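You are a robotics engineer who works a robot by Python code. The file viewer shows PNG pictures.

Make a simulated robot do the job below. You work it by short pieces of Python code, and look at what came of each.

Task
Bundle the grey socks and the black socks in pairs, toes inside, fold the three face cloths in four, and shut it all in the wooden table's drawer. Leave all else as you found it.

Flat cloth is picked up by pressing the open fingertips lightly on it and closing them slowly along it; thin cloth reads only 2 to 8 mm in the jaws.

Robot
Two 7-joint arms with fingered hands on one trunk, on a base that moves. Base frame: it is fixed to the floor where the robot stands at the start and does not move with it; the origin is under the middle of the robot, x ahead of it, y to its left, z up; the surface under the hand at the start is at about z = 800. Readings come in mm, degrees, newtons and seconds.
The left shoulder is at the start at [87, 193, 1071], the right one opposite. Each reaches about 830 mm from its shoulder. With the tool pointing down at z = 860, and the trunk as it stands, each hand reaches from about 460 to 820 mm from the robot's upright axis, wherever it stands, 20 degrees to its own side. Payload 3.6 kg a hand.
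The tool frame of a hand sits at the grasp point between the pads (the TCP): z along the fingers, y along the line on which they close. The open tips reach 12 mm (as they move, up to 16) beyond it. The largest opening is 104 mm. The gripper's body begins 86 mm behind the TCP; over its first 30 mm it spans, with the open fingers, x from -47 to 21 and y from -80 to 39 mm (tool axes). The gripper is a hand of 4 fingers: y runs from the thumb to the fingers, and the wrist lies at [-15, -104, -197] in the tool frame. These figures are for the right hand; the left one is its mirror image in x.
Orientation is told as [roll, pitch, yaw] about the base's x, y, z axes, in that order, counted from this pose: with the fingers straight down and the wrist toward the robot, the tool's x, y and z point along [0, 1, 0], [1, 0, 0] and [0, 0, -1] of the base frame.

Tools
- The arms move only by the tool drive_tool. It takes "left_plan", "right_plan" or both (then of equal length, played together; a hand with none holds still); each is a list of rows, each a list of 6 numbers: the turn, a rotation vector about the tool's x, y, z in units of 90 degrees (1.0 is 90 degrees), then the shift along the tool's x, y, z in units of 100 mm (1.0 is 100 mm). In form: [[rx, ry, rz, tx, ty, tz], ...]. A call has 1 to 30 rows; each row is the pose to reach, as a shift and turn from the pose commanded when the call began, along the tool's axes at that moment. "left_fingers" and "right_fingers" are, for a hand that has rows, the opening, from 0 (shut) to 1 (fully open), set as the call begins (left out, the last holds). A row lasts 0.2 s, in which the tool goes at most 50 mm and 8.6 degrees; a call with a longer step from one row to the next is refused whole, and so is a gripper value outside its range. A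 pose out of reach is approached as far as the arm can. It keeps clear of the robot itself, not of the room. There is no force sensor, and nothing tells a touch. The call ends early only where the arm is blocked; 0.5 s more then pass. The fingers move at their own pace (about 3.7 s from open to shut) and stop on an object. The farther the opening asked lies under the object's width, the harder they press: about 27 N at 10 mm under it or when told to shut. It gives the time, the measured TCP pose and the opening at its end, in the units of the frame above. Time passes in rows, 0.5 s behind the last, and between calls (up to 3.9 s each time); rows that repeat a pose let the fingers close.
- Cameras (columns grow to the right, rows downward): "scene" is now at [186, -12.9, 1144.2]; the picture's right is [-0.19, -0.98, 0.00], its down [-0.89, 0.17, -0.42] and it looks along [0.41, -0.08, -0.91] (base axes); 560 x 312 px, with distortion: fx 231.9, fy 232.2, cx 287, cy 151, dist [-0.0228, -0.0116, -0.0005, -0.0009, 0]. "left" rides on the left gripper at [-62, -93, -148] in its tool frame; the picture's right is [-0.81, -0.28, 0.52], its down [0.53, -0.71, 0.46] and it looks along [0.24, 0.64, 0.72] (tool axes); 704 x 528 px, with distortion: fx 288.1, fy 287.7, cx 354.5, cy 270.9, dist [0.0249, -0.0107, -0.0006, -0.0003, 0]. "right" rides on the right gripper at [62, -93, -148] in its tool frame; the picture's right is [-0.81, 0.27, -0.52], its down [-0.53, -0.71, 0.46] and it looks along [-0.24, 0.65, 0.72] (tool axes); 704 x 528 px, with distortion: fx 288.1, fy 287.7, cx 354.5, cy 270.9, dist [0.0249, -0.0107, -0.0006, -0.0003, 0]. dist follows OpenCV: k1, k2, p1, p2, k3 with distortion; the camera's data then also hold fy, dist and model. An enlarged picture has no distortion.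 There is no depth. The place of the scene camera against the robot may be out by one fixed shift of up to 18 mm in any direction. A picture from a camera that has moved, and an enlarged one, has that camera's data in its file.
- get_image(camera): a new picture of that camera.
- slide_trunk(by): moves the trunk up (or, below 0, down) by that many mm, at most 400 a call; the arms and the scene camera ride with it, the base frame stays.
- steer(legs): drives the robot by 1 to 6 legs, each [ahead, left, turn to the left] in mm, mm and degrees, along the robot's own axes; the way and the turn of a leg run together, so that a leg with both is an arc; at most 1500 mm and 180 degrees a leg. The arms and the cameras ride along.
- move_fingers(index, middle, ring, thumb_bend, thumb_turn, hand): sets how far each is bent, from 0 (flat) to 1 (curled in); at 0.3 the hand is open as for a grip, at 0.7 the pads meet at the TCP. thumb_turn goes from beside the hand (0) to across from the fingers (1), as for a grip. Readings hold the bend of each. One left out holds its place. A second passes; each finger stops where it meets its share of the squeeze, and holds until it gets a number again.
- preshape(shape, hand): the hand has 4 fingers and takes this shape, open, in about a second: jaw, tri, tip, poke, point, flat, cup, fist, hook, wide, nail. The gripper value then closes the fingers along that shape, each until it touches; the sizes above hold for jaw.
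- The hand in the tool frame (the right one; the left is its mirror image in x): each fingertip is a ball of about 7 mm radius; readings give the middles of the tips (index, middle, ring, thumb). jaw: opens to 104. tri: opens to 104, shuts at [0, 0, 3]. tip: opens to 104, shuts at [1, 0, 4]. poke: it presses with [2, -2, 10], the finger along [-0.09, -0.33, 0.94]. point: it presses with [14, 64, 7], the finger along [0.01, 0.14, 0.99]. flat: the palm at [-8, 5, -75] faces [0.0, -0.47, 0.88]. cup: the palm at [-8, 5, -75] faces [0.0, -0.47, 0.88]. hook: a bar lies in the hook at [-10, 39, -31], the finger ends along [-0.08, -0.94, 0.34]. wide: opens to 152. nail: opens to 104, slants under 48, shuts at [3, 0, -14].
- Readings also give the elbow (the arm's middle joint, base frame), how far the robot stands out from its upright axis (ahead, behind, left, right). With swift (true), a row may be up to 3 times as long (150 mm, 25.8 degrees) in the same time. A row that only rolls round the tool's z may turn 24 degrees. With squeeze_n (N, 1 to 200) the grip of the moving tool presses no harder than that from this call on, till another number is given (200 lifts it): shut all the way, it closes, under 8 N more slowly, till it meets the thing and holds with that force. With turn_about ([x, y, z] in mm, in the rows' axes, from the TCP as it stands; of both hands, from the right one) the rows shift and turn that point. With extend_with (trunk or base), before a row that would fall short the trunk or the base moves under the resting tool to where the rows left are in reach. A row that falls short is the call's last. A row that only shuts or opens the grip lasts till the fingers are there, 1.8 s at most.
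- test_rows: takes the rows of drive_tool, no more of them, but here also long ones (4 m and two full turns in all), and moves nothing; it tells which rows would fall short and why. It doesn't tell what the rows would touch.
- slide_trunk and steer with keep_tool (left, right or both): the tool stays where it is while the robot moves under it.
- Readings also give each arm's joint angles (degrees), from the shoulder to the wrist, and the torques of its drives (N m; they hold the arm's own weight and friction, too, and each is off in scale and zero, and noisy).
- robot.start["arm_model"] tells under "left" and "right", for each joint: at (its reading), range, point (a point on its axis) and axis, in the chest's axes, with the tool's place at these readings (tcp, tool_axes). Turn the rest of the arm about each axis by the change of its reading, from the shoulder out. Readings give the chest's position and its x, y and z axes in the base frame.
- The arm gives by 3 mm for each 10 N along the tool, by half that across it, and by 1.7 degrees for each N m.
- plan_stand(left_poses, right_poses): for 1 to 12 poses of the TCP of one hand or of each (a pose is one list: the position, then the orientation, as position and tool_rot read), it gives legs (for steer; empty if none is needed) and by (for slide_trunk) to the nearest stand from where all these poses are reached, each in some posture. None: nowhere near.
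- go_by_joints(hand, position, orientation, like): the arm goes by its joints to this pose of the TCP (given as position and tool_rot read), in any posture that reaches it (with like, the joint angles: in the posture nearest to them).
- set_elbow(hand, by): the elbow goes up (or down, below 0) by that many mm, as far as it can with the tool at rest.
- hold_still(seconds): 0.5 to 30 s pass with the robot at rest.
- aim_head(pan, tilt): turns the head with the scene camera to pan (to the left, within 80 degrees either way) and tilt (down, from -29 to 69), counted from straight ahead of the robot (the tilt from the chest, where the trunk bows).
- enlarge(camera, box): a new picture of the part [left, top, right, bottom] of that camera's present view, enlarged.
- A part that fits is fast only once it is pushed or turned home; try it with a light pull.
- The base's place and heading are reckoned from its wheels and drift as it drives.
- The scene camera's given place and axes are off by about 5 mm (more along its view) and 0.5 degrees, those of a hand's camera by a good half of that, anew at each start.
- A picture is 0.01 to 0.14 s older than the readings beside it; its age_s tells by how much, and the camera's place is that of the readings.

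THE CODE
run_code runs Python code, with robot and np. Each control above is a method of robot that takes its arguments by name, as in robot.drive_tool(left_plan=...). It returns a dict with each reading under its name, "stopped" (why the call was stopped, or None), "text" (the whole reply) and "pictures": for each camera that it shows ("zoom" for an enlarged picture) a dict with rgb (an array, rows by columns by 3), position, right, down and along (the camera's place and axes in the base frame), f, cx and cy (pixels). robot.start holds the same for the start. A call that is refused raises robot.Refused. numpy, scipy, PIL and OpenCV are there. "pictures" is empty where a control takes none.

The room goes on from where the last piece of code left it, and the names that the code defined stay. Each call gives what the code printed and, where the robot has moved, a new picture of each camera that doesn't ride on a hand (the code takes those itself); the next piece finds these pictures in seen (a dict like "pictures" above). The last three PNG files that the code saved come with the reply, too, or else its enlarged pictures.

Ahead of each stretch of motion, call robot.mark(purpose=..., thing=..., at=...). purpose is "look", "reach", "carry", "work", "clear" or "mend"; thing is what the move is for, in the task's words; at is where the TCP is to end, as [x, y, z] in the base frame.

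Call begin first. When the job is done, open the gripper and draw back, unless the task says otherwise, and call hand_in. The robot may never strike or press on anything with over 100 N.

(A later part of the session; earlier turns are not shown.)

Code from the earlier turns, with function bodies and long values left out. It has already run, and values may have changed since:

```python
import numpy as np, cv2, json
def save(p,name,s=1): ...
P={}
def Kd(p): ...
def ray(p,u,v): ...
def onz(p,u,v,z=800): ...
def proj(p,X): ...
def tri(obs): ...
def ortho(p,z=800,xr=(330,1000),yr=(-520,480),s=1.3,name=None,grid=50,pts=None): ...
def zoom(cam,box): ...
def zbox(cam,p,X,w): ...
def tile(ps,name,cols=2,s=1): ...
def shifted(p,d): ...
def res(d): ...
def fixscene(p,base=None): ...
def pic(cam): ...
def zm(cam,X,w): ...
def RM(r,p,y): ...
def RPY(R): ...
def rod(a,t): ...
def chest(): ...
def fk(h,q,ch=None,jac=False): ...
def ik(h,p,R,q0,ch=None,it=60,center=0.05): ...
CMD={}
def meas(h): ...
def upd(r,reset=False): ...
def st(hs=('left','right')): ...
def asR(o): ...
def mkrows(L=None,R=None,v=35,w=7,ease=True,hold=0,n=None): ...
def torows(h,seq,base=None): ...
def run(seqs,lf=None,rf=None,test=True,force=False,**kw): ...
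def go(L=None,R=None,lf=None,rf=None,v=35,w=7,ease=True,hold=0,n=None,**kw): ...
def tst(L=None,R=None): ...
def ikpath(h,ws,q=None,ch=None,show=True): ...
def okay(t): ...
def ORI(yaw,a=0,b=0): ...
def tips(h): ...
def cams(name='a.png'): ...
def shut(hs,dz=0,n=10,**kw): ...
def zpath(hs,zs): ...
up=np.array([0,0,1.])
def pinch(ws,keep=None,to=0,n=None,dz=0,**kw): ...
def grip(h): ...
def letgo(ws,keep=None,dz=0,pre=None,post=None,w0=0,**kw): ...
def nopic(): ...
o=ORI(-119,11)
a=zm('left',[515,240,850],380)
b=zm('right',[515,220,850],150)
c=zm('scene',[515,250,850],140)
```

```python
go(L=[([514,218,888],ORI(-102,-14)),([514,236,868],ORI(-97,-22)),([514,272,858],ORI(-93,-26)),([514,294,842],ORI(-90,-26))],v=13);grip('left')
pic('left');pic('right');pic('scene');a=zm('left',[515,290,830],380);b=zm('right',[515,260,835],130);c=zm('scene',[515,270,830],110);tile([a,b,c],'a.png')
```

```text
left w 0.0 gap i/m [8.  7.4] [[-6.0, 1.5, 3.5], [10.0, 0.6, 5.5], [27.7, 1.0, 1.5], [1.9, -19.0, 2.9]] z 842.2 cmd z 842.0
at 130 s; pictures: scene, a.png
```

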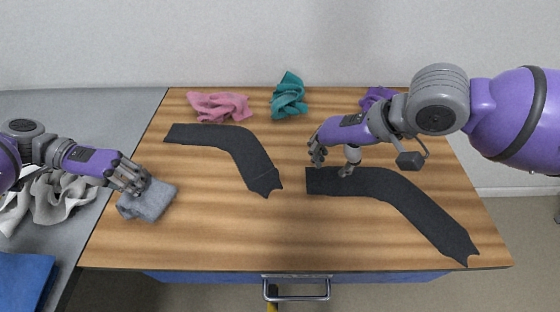

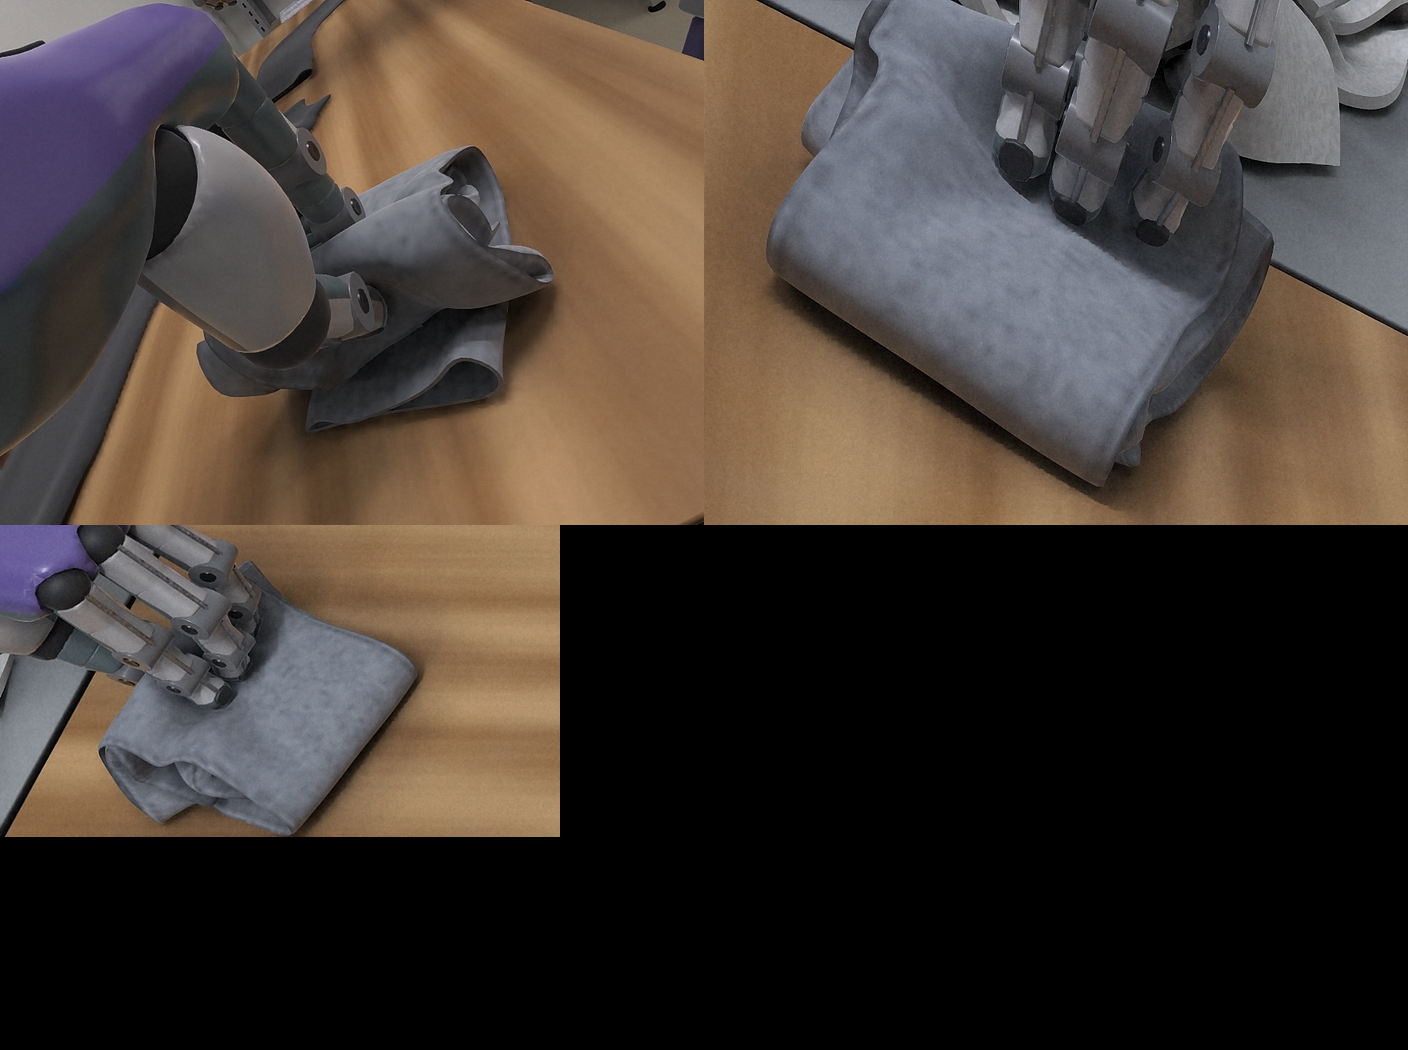

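```python
st()
go(L=[([516,300,834],ORI(-90,-24))],v=8)
robot.mark(purpose="clear", thing="roll of the grey socks", at=[600,320,915])
letgo({'left':52},keep={'left':0.8},dz=6,w0=8,post=dict(L=[([517,328,880],ORI(-90,-14)),([590,320,915],ORI(-86,0))],v=24))
pic('left');pic('right');pic('scene');a=zm('left',[515,285,825],300);b=zm('right',[515,280,825],120);c=zm('scene',[515,280,825],100);tile([a,b],'a.png')
ortho(c,z=825,xr=(420,620),yr=(180,400),s=2.2,name='o2.png')
```

```text
L [513.8, 294.3, 842.2] [0.0, -26.2, -90.1] w 0.0 cmd [514. 294. 842.] q [70, 65, -63, 64, 142, -88, -114]
R [565.3, -119.9, 910.6] [0.0, -0.4, 65.0] w 33.7 cmd [ 565. -120.  910.] q [99, 56, -86, 122, 72, -49, 8]
at 135 s; pictures: scene, a.png, o2.png
```

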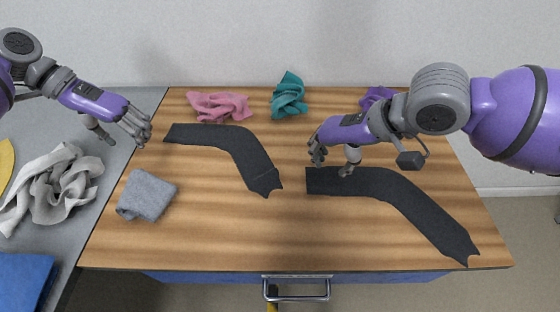

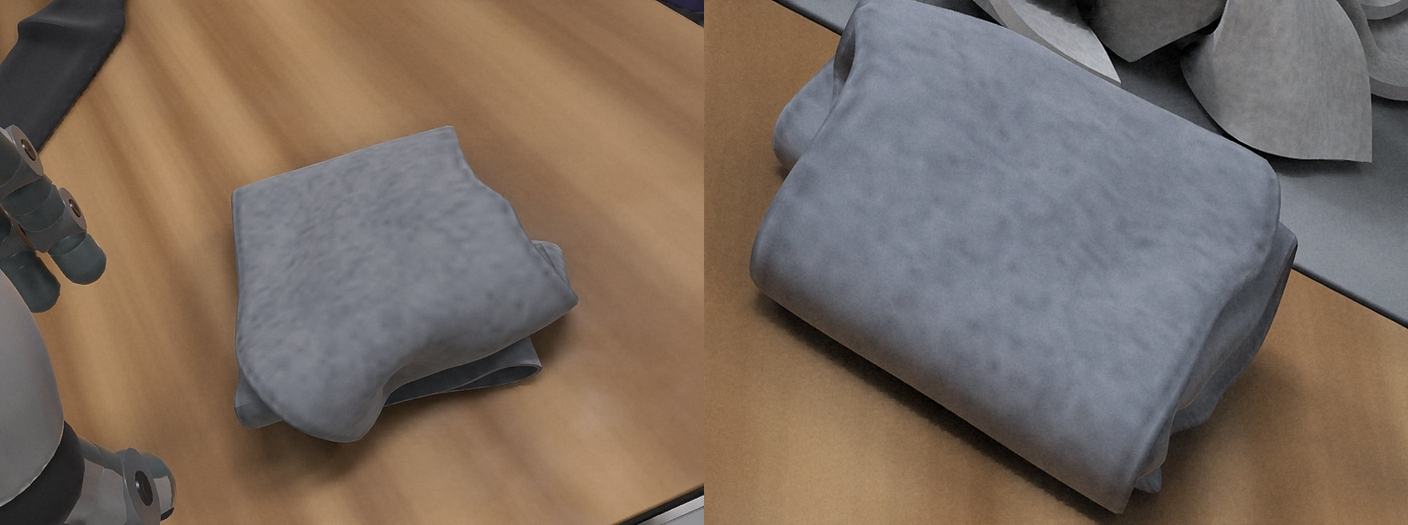

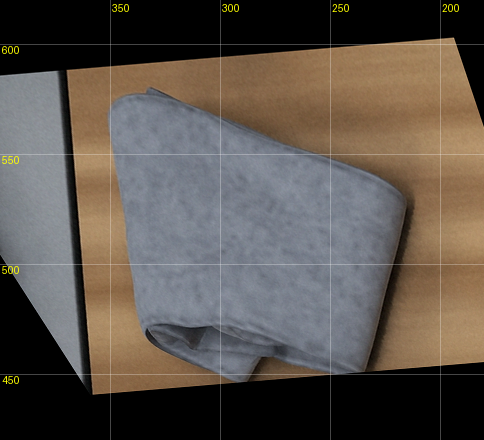

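```python
a=zm('scene',[660,170,805],170)
ortho(a,z=804,xr=(520,820),yr=(-60,400),s=1.8,name='o1.png')
ortho(P['scene'],z=804,xr=(400,700),yr=(-480,-20),s=1.8,name='o2.png')
ortho(P['right'],z=804,xr=(520,820),yr=(-60,400),s=1.8,name='o3.png')
```

```text
at 135 s; pictures: o1.png, o2.png, o3.png
```

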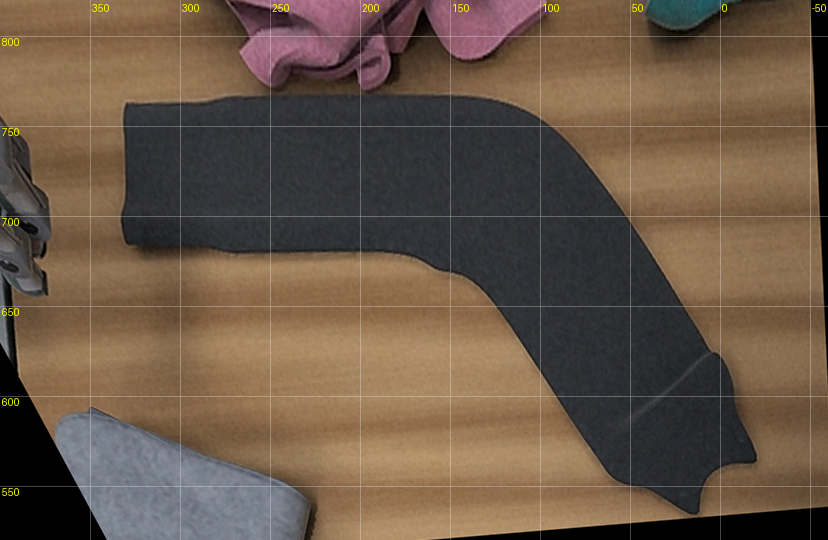

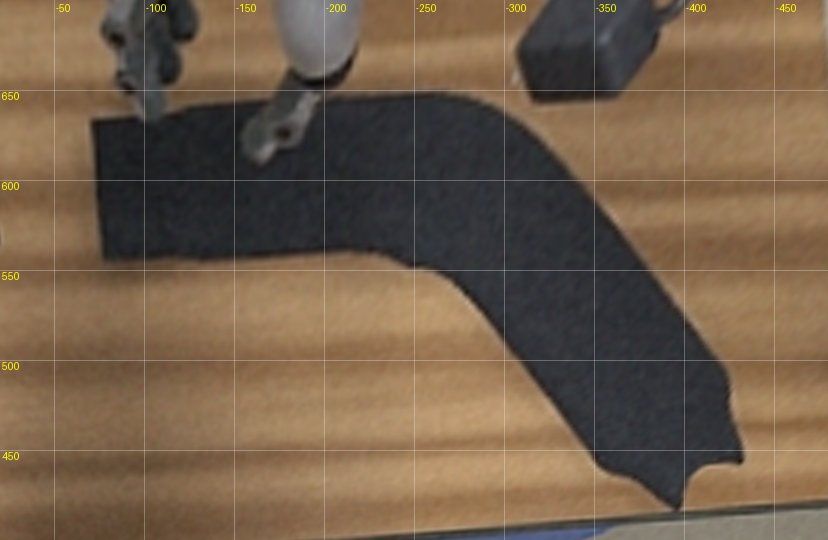

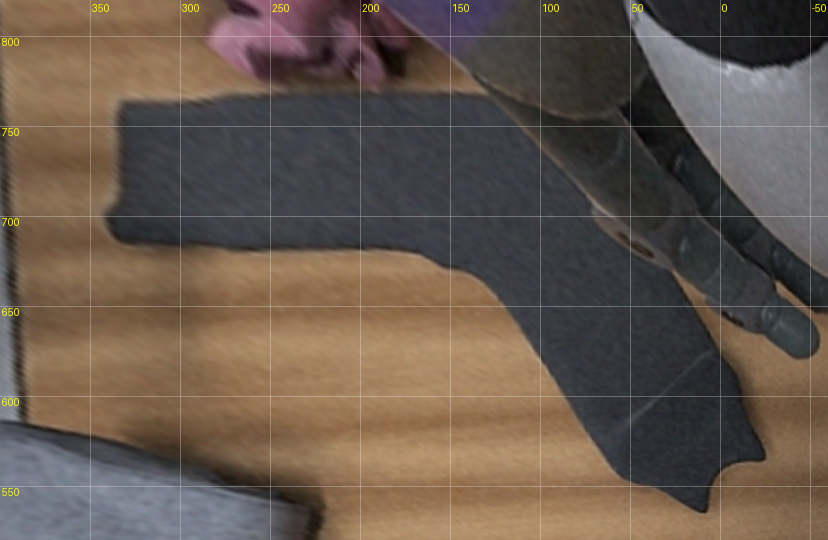

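```python
oL=ORI(-75,0,8);oR=ORI(34)
nh=np.array([0.905,-0.425,0]);TL=np.array([592,-118,819.]);TR=np.array([471,-375,819.])
LW=[([700,305,880],ORI(-78,0,6)),([720,300,840],oL),([720,300,812],oL)]
RW=[([580,-10,880],ORI(42)),([583,17,840],oR),([583,17,810.5],oR)]
tst(LW+[([700,240,930],oL),(TL+nh*70+up*110,ORI(-78,0,3)),(TL,ORI(-80))],RW+[([600,10,930],oR),(TR+nh*70+up*110,ORI(38)),(TR,ORI(38))])
robot.mark(purpose="reach", thing="black socks", at=[583,17,811])
go(L=LW,R=RW,lf=38,rf=38,v=24)
grip('left');grip('right')
pinch({'left':38,'right':38},keep={'left':1,'right':1},squeeze_n=20);grip('left');grip('right')
robot.mark(purpose="carry", thing="black socks", at=TR.tolist())
go(L=[([716,268,860],oL)],R=[([604,32,860],oR)],v=18);grip('left');grip('right')
cams()
```

```text
every row is in reach
left fingertips at the last pose, as now bent (base frame): [[592.0, -151.0, 815.0], [608.0, -148.0, 815.0], [624.0, -147.0, 819.0], [586.0, -84.0, 816.0]]
right fingertips at the last pose, as now bent (base frame): [[486.0, -356.0, 815.0], [497.0, -369.0, 815.0], [507.0, -382.0, 819.0], [451.0, -391.0, 816.0]]
left w 38.9 gap i/m [39.3 40.8] [[-6.2, 25.5, 4.3], [11.3, 26.0, 3.7], [27.1, 27.2, -0.4], [-0.5, -27.5, 2.7]] z 813.7 cmd z 812.0
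right w 37.4 gap i/m [39.5 40.4] [[5.0, 26.3, 4.4], [-11.2, 26.0, 4.5], [-28.9, 27.0, 0.0], [1.0, -27.0, 3.2]] z 811.9 cmd z 810.5
left w 0.0 gap i/m [4.2 4.8] [[-6.1, 5.7, 5.0], [11.1, 5.2, 4.1], [28.0, -0.1, 0.6], [1.3, -10.9, 4.3]] z 814.4 cmd z 812.0
right w 0.0 gap i/m [1.2 4.2] [[7.0, 2.9, 4.5], [-10.8, 4.3, 3.7], [-28.3, 0.2, 0.7], [-0.2, -10.5, 4.6]] z 812.6 cmd z 810.5
left w 0.0 gap i/m [0.6 1. ] [[-7.3, 3.9, 3.6], [11.1, 5.2, 4.1], [28.0, -0.1, 0.6], [2.4, -7.0, 3.9]] z 859.7 cmd z 860.0
right w 0.0 gap i/m [0.8 1.8] [[7.9, 3.3, 4.0], [-11.9, 1.3, 3.1], [-28.3, 0.2, 0.7], [-0.1, -9.2, 4.1]] z 860.5 cmd z 860.0
at 141 s; pictures: scene, a.png
```

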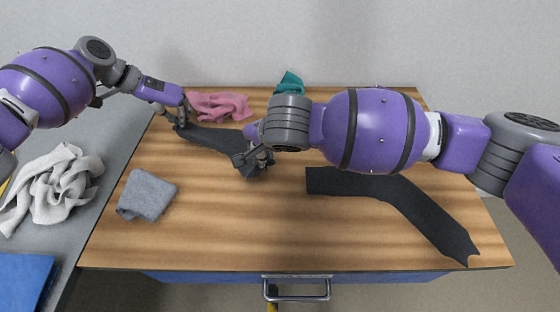

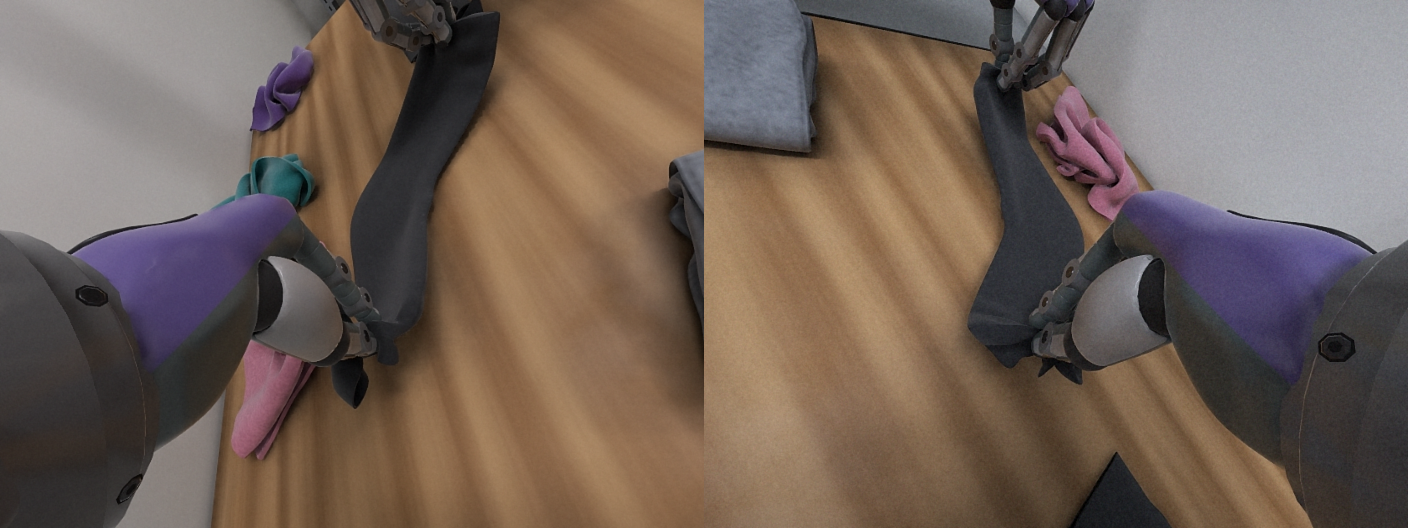

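```python
TL=np.array([592,-122,819.]);TR=np.array([471,-371,819.]);nh=np.array([0.9,-0.437,0])
arc=[(92,120),(95,98),(88,75),(58,42),(22,15),(0,0)]
go(L=[([712,215,925],oL),([695,20,945],ORI(-76,0,6))]+[(TL+nh*a+up*b,ORI(-80,0,3)) for a,b in arc],R=[([598,-22,925],oR),([578,-222,945],ORI(36))]+[(TR+nh*a+up*b,ORI(38)) for a,b in arc],v=26)
grip('left');grip('right');cams()
```

```text
left w 0.0 gap i/m [0.8 2.1] [[-7.3, 3.9, 3.6], [11.1, 5.2, 4.1], [28.0, -0.1, 0.6], [1.7, -7.9, 4.0]] z 819.3 cmd z 819.0
right w 0.0 gap i/m [0.8 1.8] [[7.9, 3.3, 4.0], [-11.9, 1.3, 3.1], [-28.3, 0.2, 0.7], [-0.1, -9.2, 4.1]] z 819.7 cmd z 819.0
at 147 s; pictures: scene, a.png
```

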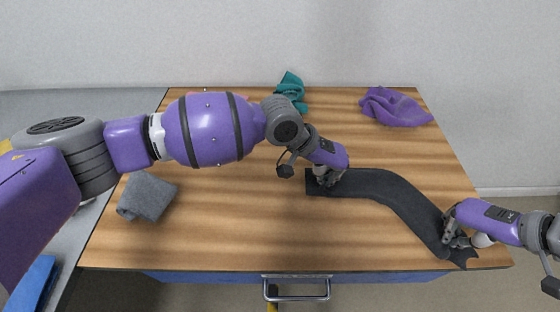

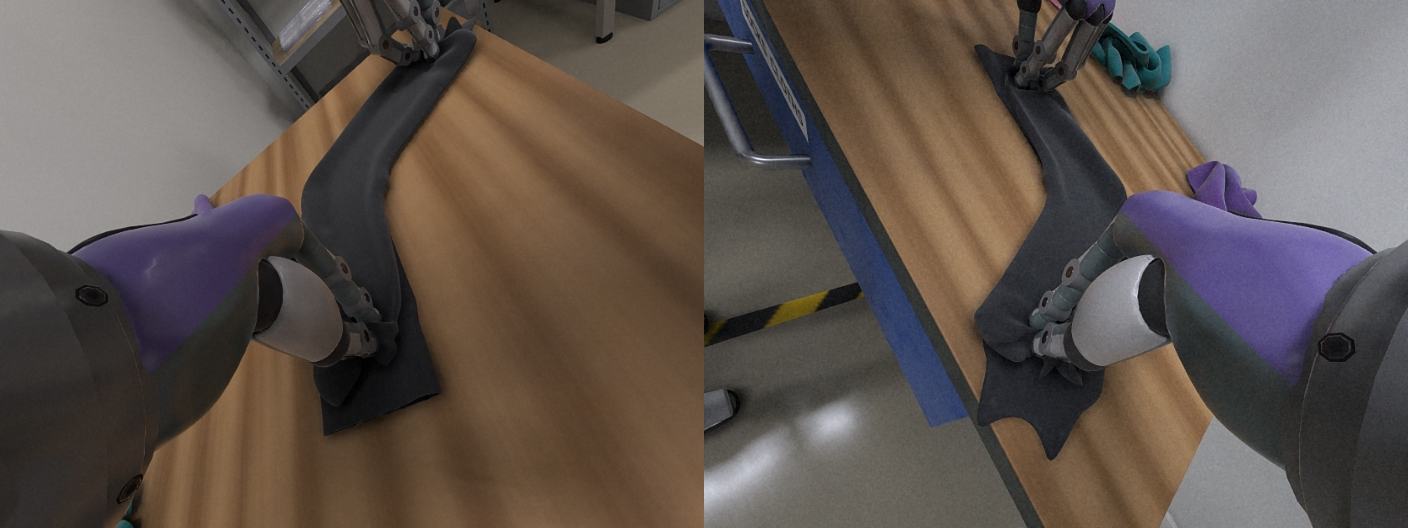

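```python
def br(p,g=0.6):
    im=p['rgb'] if isinstance(p,dict) else p
    return (255*(im/255.)**g).astype(np.uint8)
def brp(p,g=0.6):
    q=dict(p);q['rgb']=br(p,g);return q
robot.mark(purpose="clear", thing="black socks", at=[590,-60,900])
letgo({'left':48,'right':42},keep={'left':1,'right':1},dz=2,post=dict(L=[([586,-95,855],ORI(-80,0,3)),([590,-60,900],ORI(-80,0,0))],v=22))
pic('left');pic('right');pic('scene');a=zm('left',[480,-360,815],130);b=zm('right',[460,-385,810],260);tile([br(a),br(b)],'a.png')
ortho(brp(P['left']),z=806,xr=(400,700),yr=(-480,-20),s=1.6,name='o2.png',pts=list(tips('right')))
ortho(brp(b),z=804,xr=(400,520),yr=(-460,-320),s=3,name='o3.png',pts=list(tips('right')),grid=20)
```

```text
at 150 s; pictures: scene, a.png, o2.png, o3.png
```

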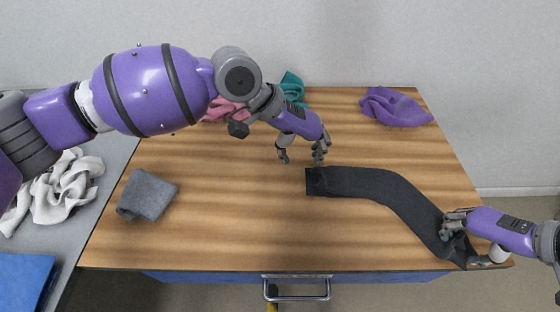

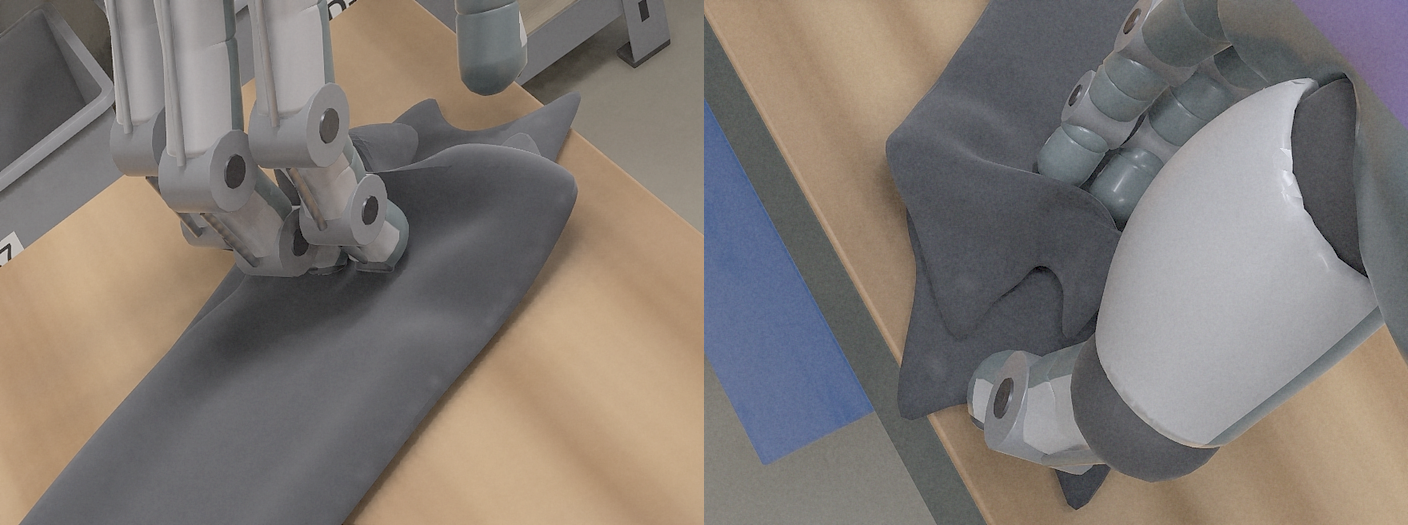

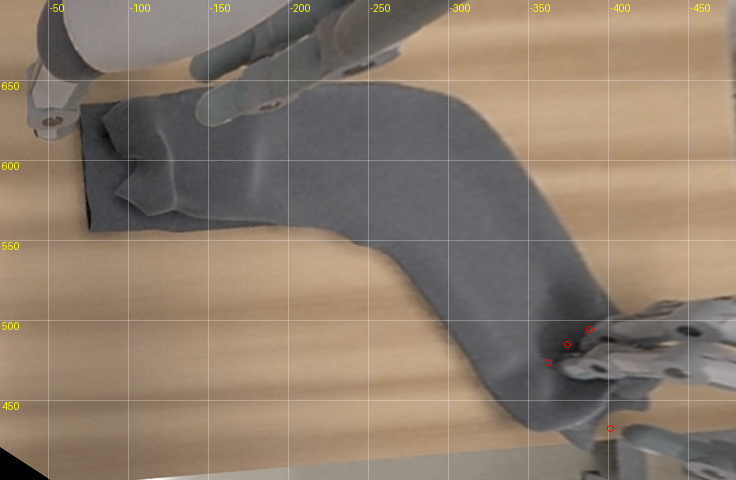

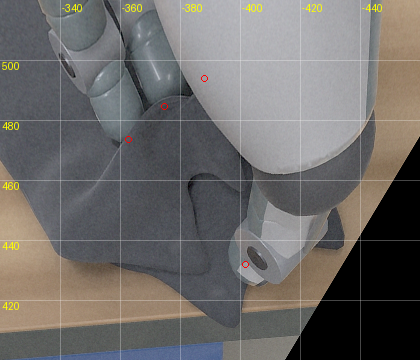

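```python
robot.mark(purpose="work", thing="roll of the black socks", at=[582,-290,828])
p=CMD['right'][0]
go(R=[([p[0]+6,p[1]+4,818],ORI(38,-2)),([p[0]+6,p[1]+4,811],ORI(38,-2))],v=8);grip('right')
pinch({'right':42},keep={'right':0.7},squeeze_n=20);grip('right')
go(R=[([482,-363,850],ORI(38,0)),([510,-343,882],ORI(39,6))],v=18);grip('right')
pic('left');pic('right');a=zm('left',[510,-340,850],150);b=zm('right',[510,-340,860],300);tile([br(a),br(b)],'a.png')
```

```text
right w 43.3 gap i/m [43.2 44.5] [[5.8, 27.7, 4.2], [-11.0, 28.2, 3.9], [-27.4, 28.0, 0.9], [0.1, -29.2, 3.5]] z 813.2 cmd z 811.0
right w 0.0 gap i/m [3.4 6.2] [[6.0, 4.5, 4.2], [-11.3, 5.5, 4.4], [-27.4, -0.2, 0.9], [-0.5, -11.6, 4.4]] z 814.1 cmd z 811.0
right w 0.0 gap i/m [3.1 3.8] [[5.4, 5.4, 4.2], [-11.9, 4.0, 3.1], [-27.4, -0.2, 0.9], [-1.4, -10.3, 4.4]] z 882.6 cmd z 882.0
at 156 s; pictures: scene, a.png
```

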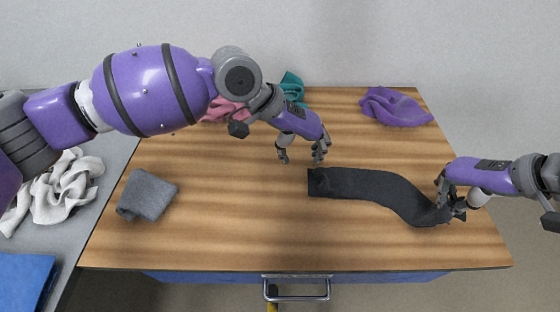

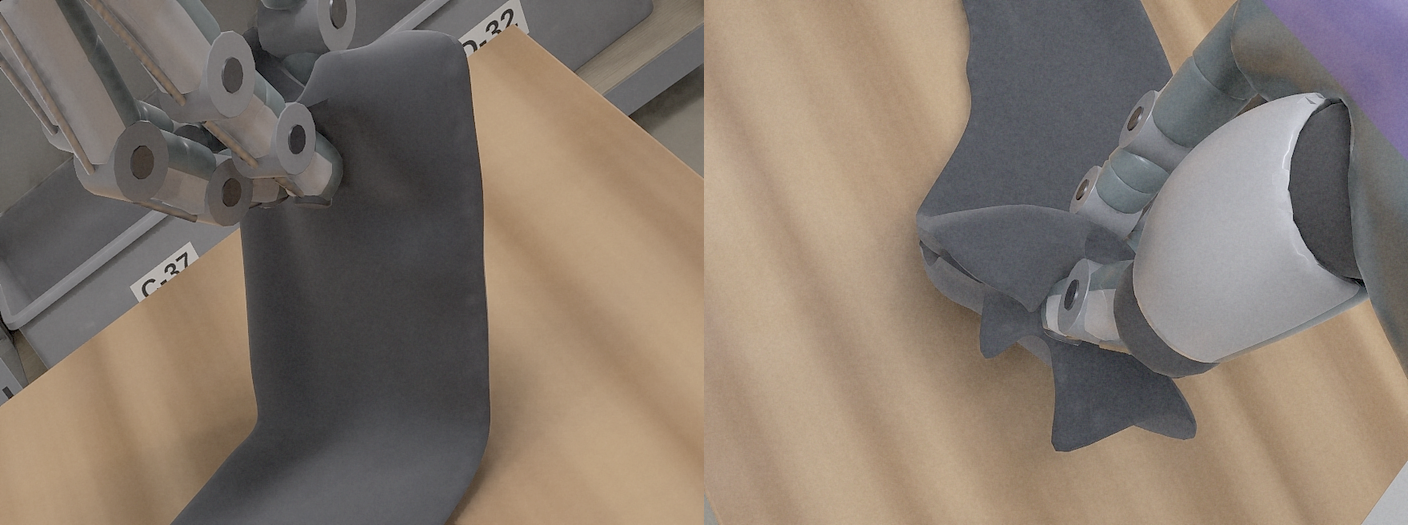

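```python
go(R=[([548,-314,872],ORI(40,14)),([572,-296,848],ORI(42,20)),([580,-289,826],ORI(43,24))],v=16)
robot.mark(purpose="reach", thing="roll of the black socks", at=[520,-335,815])
letgo({'right':36},dz=5,post=dict(R=[([574,-294,872],ORI(42,14)),([525,-332,875],ORI(40,-7))],v=22))
pic('left');pic('right');pic('scene');a=zm('left',[550,-305,815],170);b=zm('right',[550,-305,815],330);tile([br(a),br(b)],'a.png')
ortho(brp(a),z=812,xr=(440,680),yr=(-400,-160),s=2.2,name='o2.png',pts=list(tips('right')))
ortho(brp(P['scene']),z=812,xr=(440,680),yr=(-400,-40),s=2,name='o3.png',pts=list(tips('right')))
```

```text
at 162 s; pictures: scene, a.png, o2.png, o3.png
```

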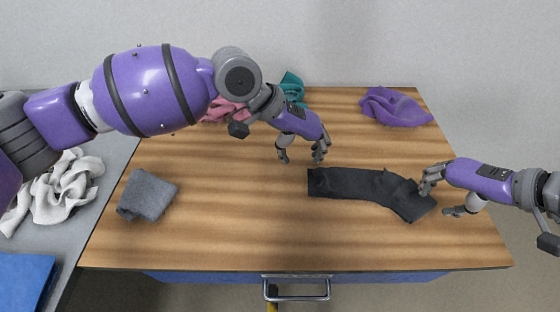

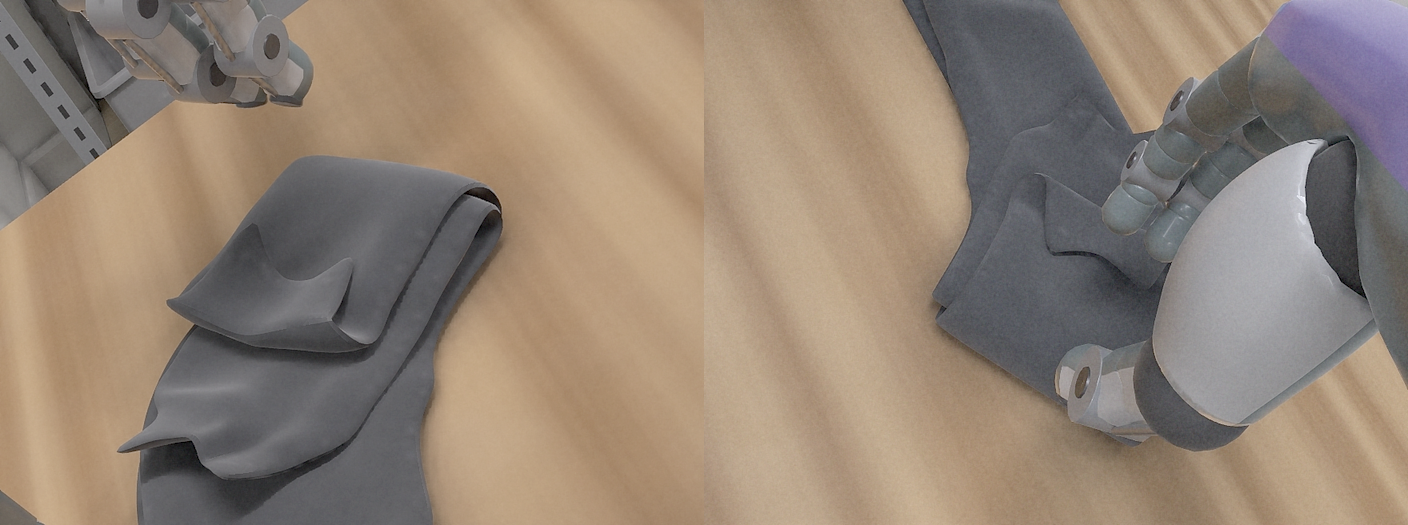

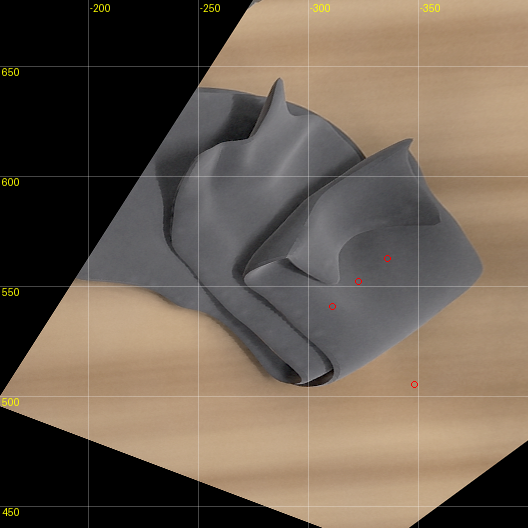

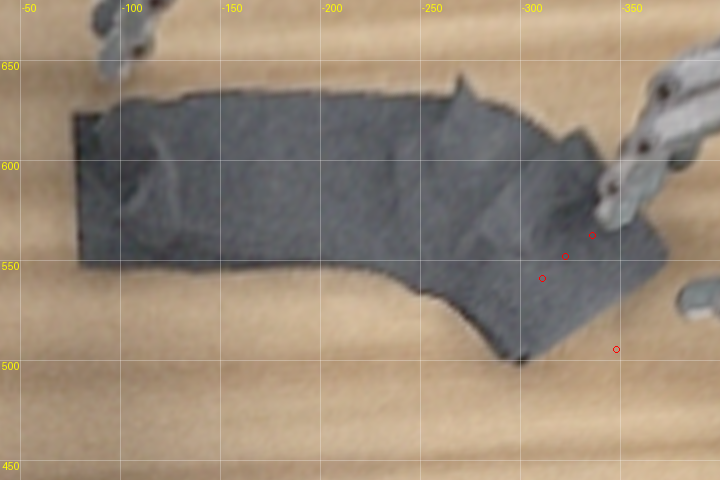

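```python
o=ORI(36,-11)
go(R=[([529,-334,840],o),([531,-333,813.5],o)],rf=30,v=16);grip('right')
pinch({'right':30},keep={'right':0.5},dz=-2,squeeze_n=20);grip('right')
robot.mark(purpose="work", thing="roll of the black socks", at=[590,-205,832])
go(R=[([548,-318,850],ORI(42,-4)),([570,-283,882],ORI(56,6))],L=[([590,-20,905],ORI(-80)),([590,30,905],ORI(-82))],v=17);grip('right')
pic('left');pic('right');a=zm('left',[570,-280,845],140);b=zm('right',[570,-280,850],330);tile([br(a),br(b)],'a.png')
```

```text
right w 31.1 gap i/m [31.3 31.9] [[5.8, 22.2, 3.9], [-10.4, 22.0, 2.1], [-26.8, 22.5, -0.2], [0.1, -22.7, 2.5]] z 815.6 cmd z 813.5
right w 0.0 gap i/m [0.7 3. ] [[6.1, 5.2, 5.3], [-10.4, 5.7, 2.3], [-28.0, -0.4, -0.1], [-0.3, -7.9, 3.2]] z 815.6 cmd z 811.5
right w 0.0 gap i/m [0.9 1.5] [[7.5, 4.2, 5.6], [-10.7, 4.8, 3.1], [-28.0, -0.4, -0.1], [-1.3, -7.5, 2.8]] z 882.5 cmd z 882.0
at 168 s; pictures: scene, a.png
```

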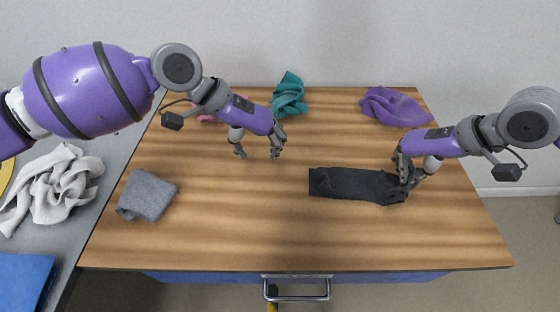

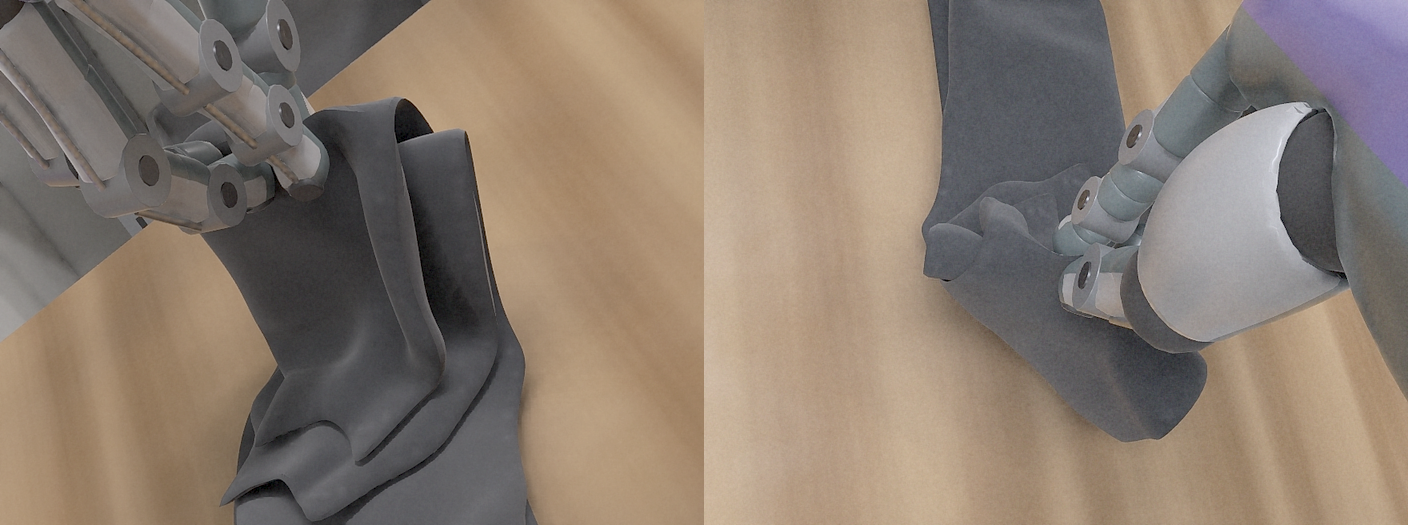

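```python
go(R=[([580,-268,908],ORI(66,10)),([586,-245,890],ORI(76,16)),([588,-218,860],ORI(84,22)),([589,-204,830],ORI(88,24))],v=16);grip('right')
robot.mark(purpose="reach", thing="roll of the black socks", at=[585,-275,818])
letgo({'right':32},keep={'right':-0.5},dz=6,post=dict(R=[([588,-200,872],ORI(86,14)),([584,-275,880],ORI(72,-10))],v=22))
pic('left');pic('right');pic('scene');a=zm('left',[590,-230,815],130);b=zm('right',[590,-230,815],360);tile([br(a),br(b)],'a.png')
c=zm('scene',[590,-200,815],170)
ortho(brp(a),z=818,xr=(480,700),yr=(-340,-120),s=2,name='o2.png',pts=list(tips('right')))
ortho(brp(c),z=818,xr=(480,700),yr=(-340,-40),s=2,name='o3.png',pts=list(tips('right')))
```

```text
right w 0.0 gap i/m [-0.5  0.7] [[7.5, 4.2, 5.6], [-10.7, 4.8, 3.1], [-28.0, -0.4, -0.1], [-0.8, -6.1, 3.0]] z 830.4 cmd z 830.0
at 174 s; pictures: scene, a.png, o2.png, o3.png
```

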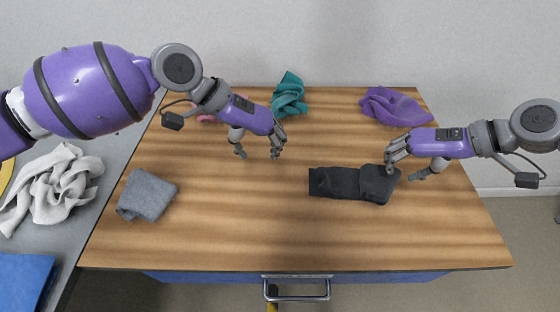

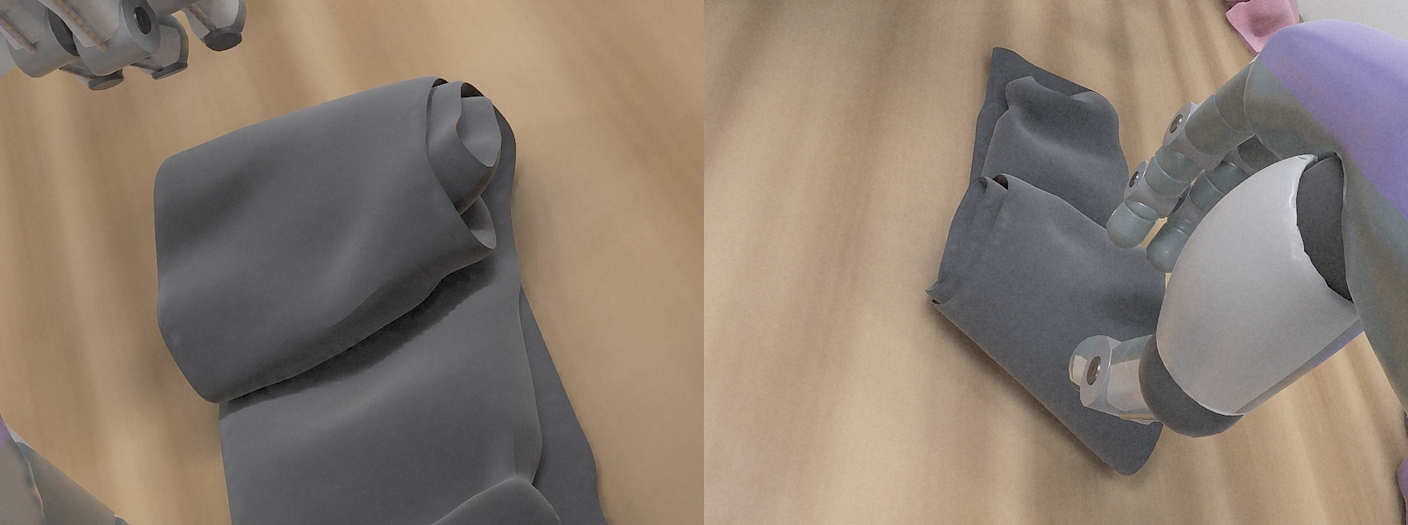

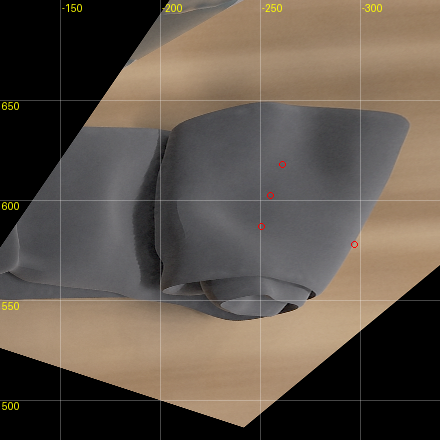

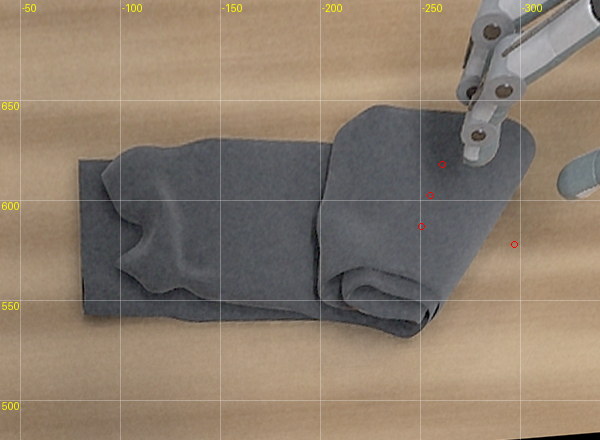

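```python
o=ORI(62,-13)
go(R=[([587,-268,850],o),([588,-267,816],o)],rf=46,v=14);grip('right')
pinch({'right':46},keep={'right':0.6},dz=-3,squeeze_n=20);grip('right')
robot.mark(purpose="work", thing="roll of the black socks", at=[505,-372,836])
go(R=[([594,-256,865],ORI(66,-6)),([570,-290,905],ORI(74,2)),([512,-385,908],ORI(80,8)),([505,-455,903],ORI(82,10))],L=[([595,20,905],ORI(-80)),([595,-20,905],ORI(-80)),([590,-80,905],ORI(-80)),([580,-130,905],ORI(-80))],v=24);grip('right')
pic('left');pic('right');pic('scene');a=zm('left',[505,-420,845],150);b=zm('right',[505,-420,850],360);c=zm('scene',[505,-410,840],150);tile([br(a),br(b),br(c)],'a.png')
```

```text
right w 45.2 gap i/m [46.9 47.9] [[6.6, 29.5, 3.5], [-11.5, 29.9, 4.7], [-26.7, 30.6, -0.3], [-0.3, -31.0, 3.1]] z 818.4 cmd z 816.0
right w 13.0 gap i/m [12.  11.3] [[6.6, 14.5, 4.1], [-11.3, 12.8, 3.2], [-27.8, 10.0, 0.8], [-0.9, -10.1, 0.1]] z 819.4 cmd z 813.0
right w 7.2 gap i/m [ 8.2 11.1] [[5.5, 10.7, 4.5], [-11.2, 11.4, 2.9], [-28.8, 7.5, 1.2], [0.5, -10.8, 2.6]] z 904.0 cmd z 903.0
at 183 s; pictures: scene, a.png
```

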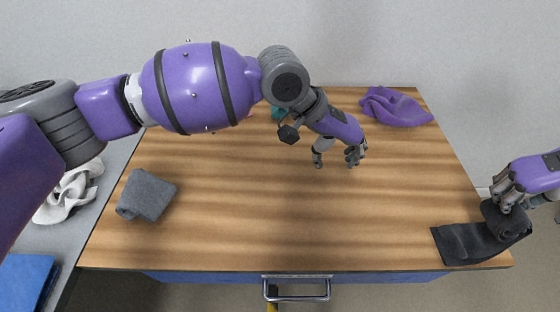

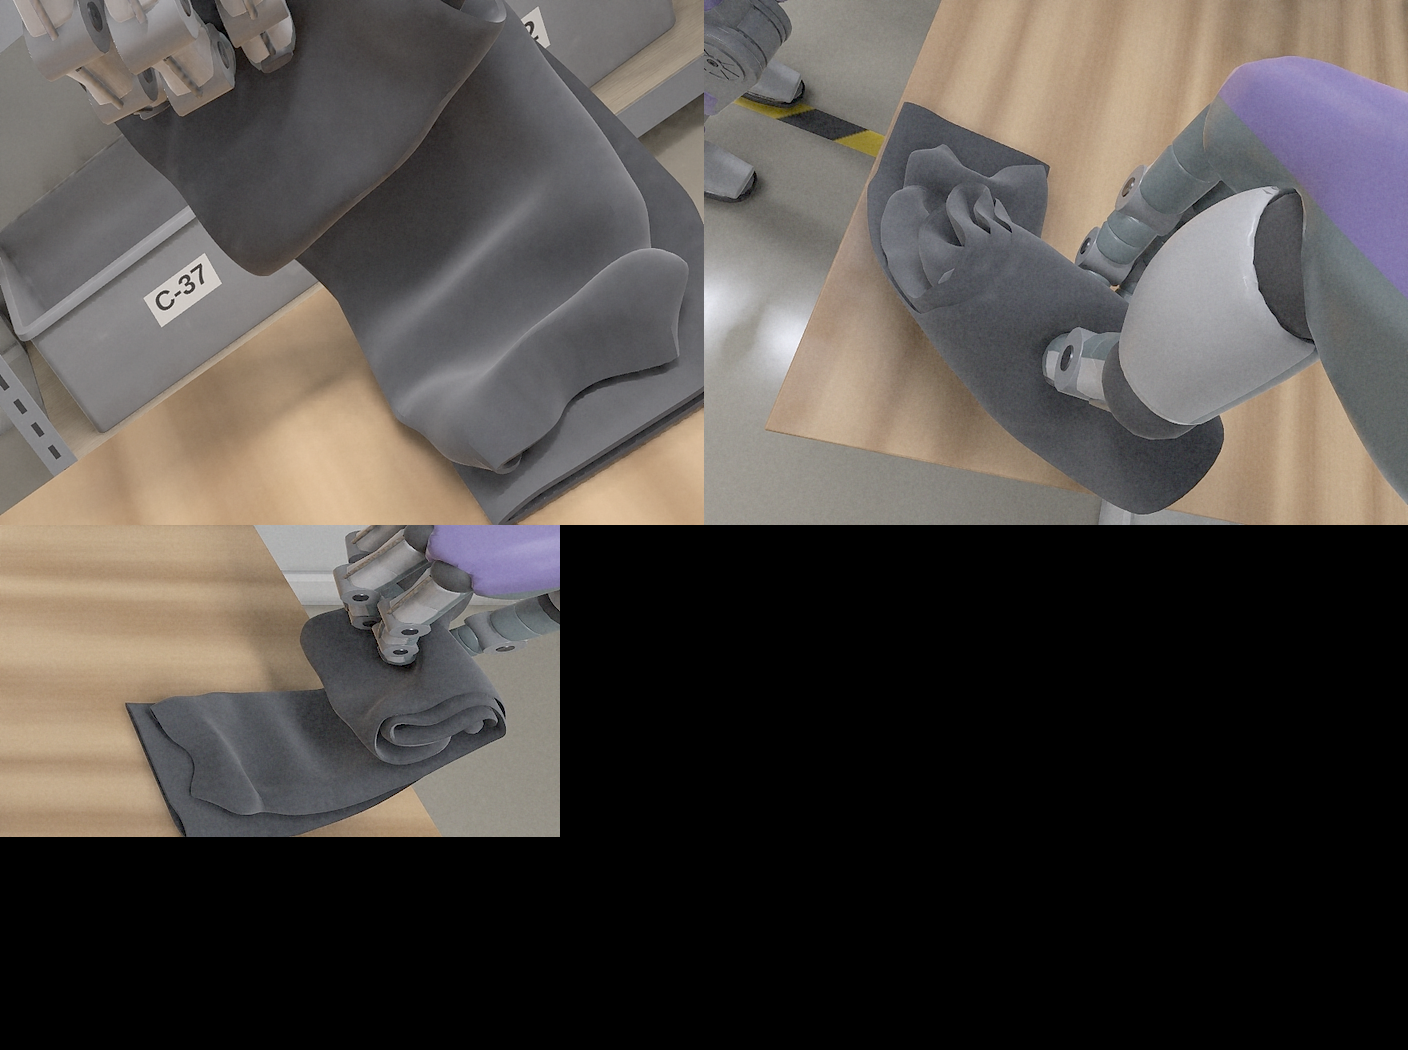

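```python
c1=onz(b,201,103,806);c2=onz(b,344,166,806);print(c1,c2,onz(b,165,190,804),onz(c,126,178,806))
cm=(c1+c2)/2;d=cm[:2]-np.array([495,-455]);d/=np.linalg.norm(d);yw=np.degrees(np.arctan2(d[1],d[0]));print(cm,d,yw)
def al(s_,z): q=cm[:2]+d*s_;return [q[0]+3,q[1],z]
W=[(al(-122,884),ORI(88,20)),(al(-105,866),ORI(94,26)),(al(-62,858),ORI(99,28)),(al(-30,840),ORI(103,28))]
print(W[-1][0]);tst(R=W);nopic()
```

```text
[ 417.8345523  -355.43803611  806.        ] [ 498.00680554 -350.36464738  806.        ] [ 421.86721005 -405.37702613  804.        ] [ 494.53702313 -343.16664215  806.        ]
[ 457.92067892 -352.90134175  806.        ] [-0.34135711  0.93993368] 109.95957802689688
[np.float64(471.1613921686394), np.float64(-381.09935217398527), 840]
every row is in reach
right fingertips at the last pose, as now bent (base frame): [[465.0, -375.0, 831.0], [480.0, -371.0, 833.0], [497.0, -369.0, 836.0], [473.0, -392.0, 844.0]]
at 183 s; pictures: scene, n.png
```

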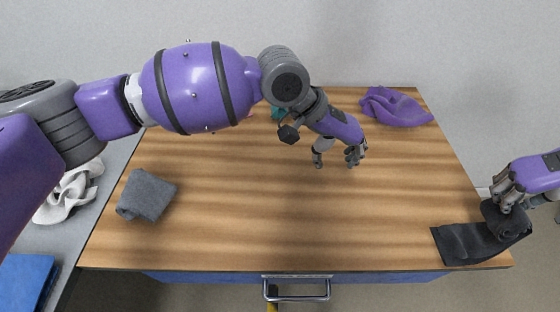

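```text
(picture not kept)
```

```python
go(R=[([492,-462,884],ORI(85,19)),([477,-450,866],ORI(88,26)),([469,-412,858],ORI(91,28)),([466,-380,842],ORI(93,28))],v=13);grip('right')
pic('left');pic('right');pic('scene');a=zm('left',[465,-395,825],130);b=zm('right',[465,-400,830],360);c=zm('scene',[465,-400,825],130);tile([br(a),br(b),br(c)],'a.png')
```

```text
right w 7.2 gap i/m [ 9.  11.1] [[4.8, 11.5, 3.5], [-11.0, 10.2, 3.9], [-27.9, 7.1, -0.2], [2.0, -11.2, 1.6]] z 842.3 cmd z 842.0
at 185 s; pictures: scene, a.png
```

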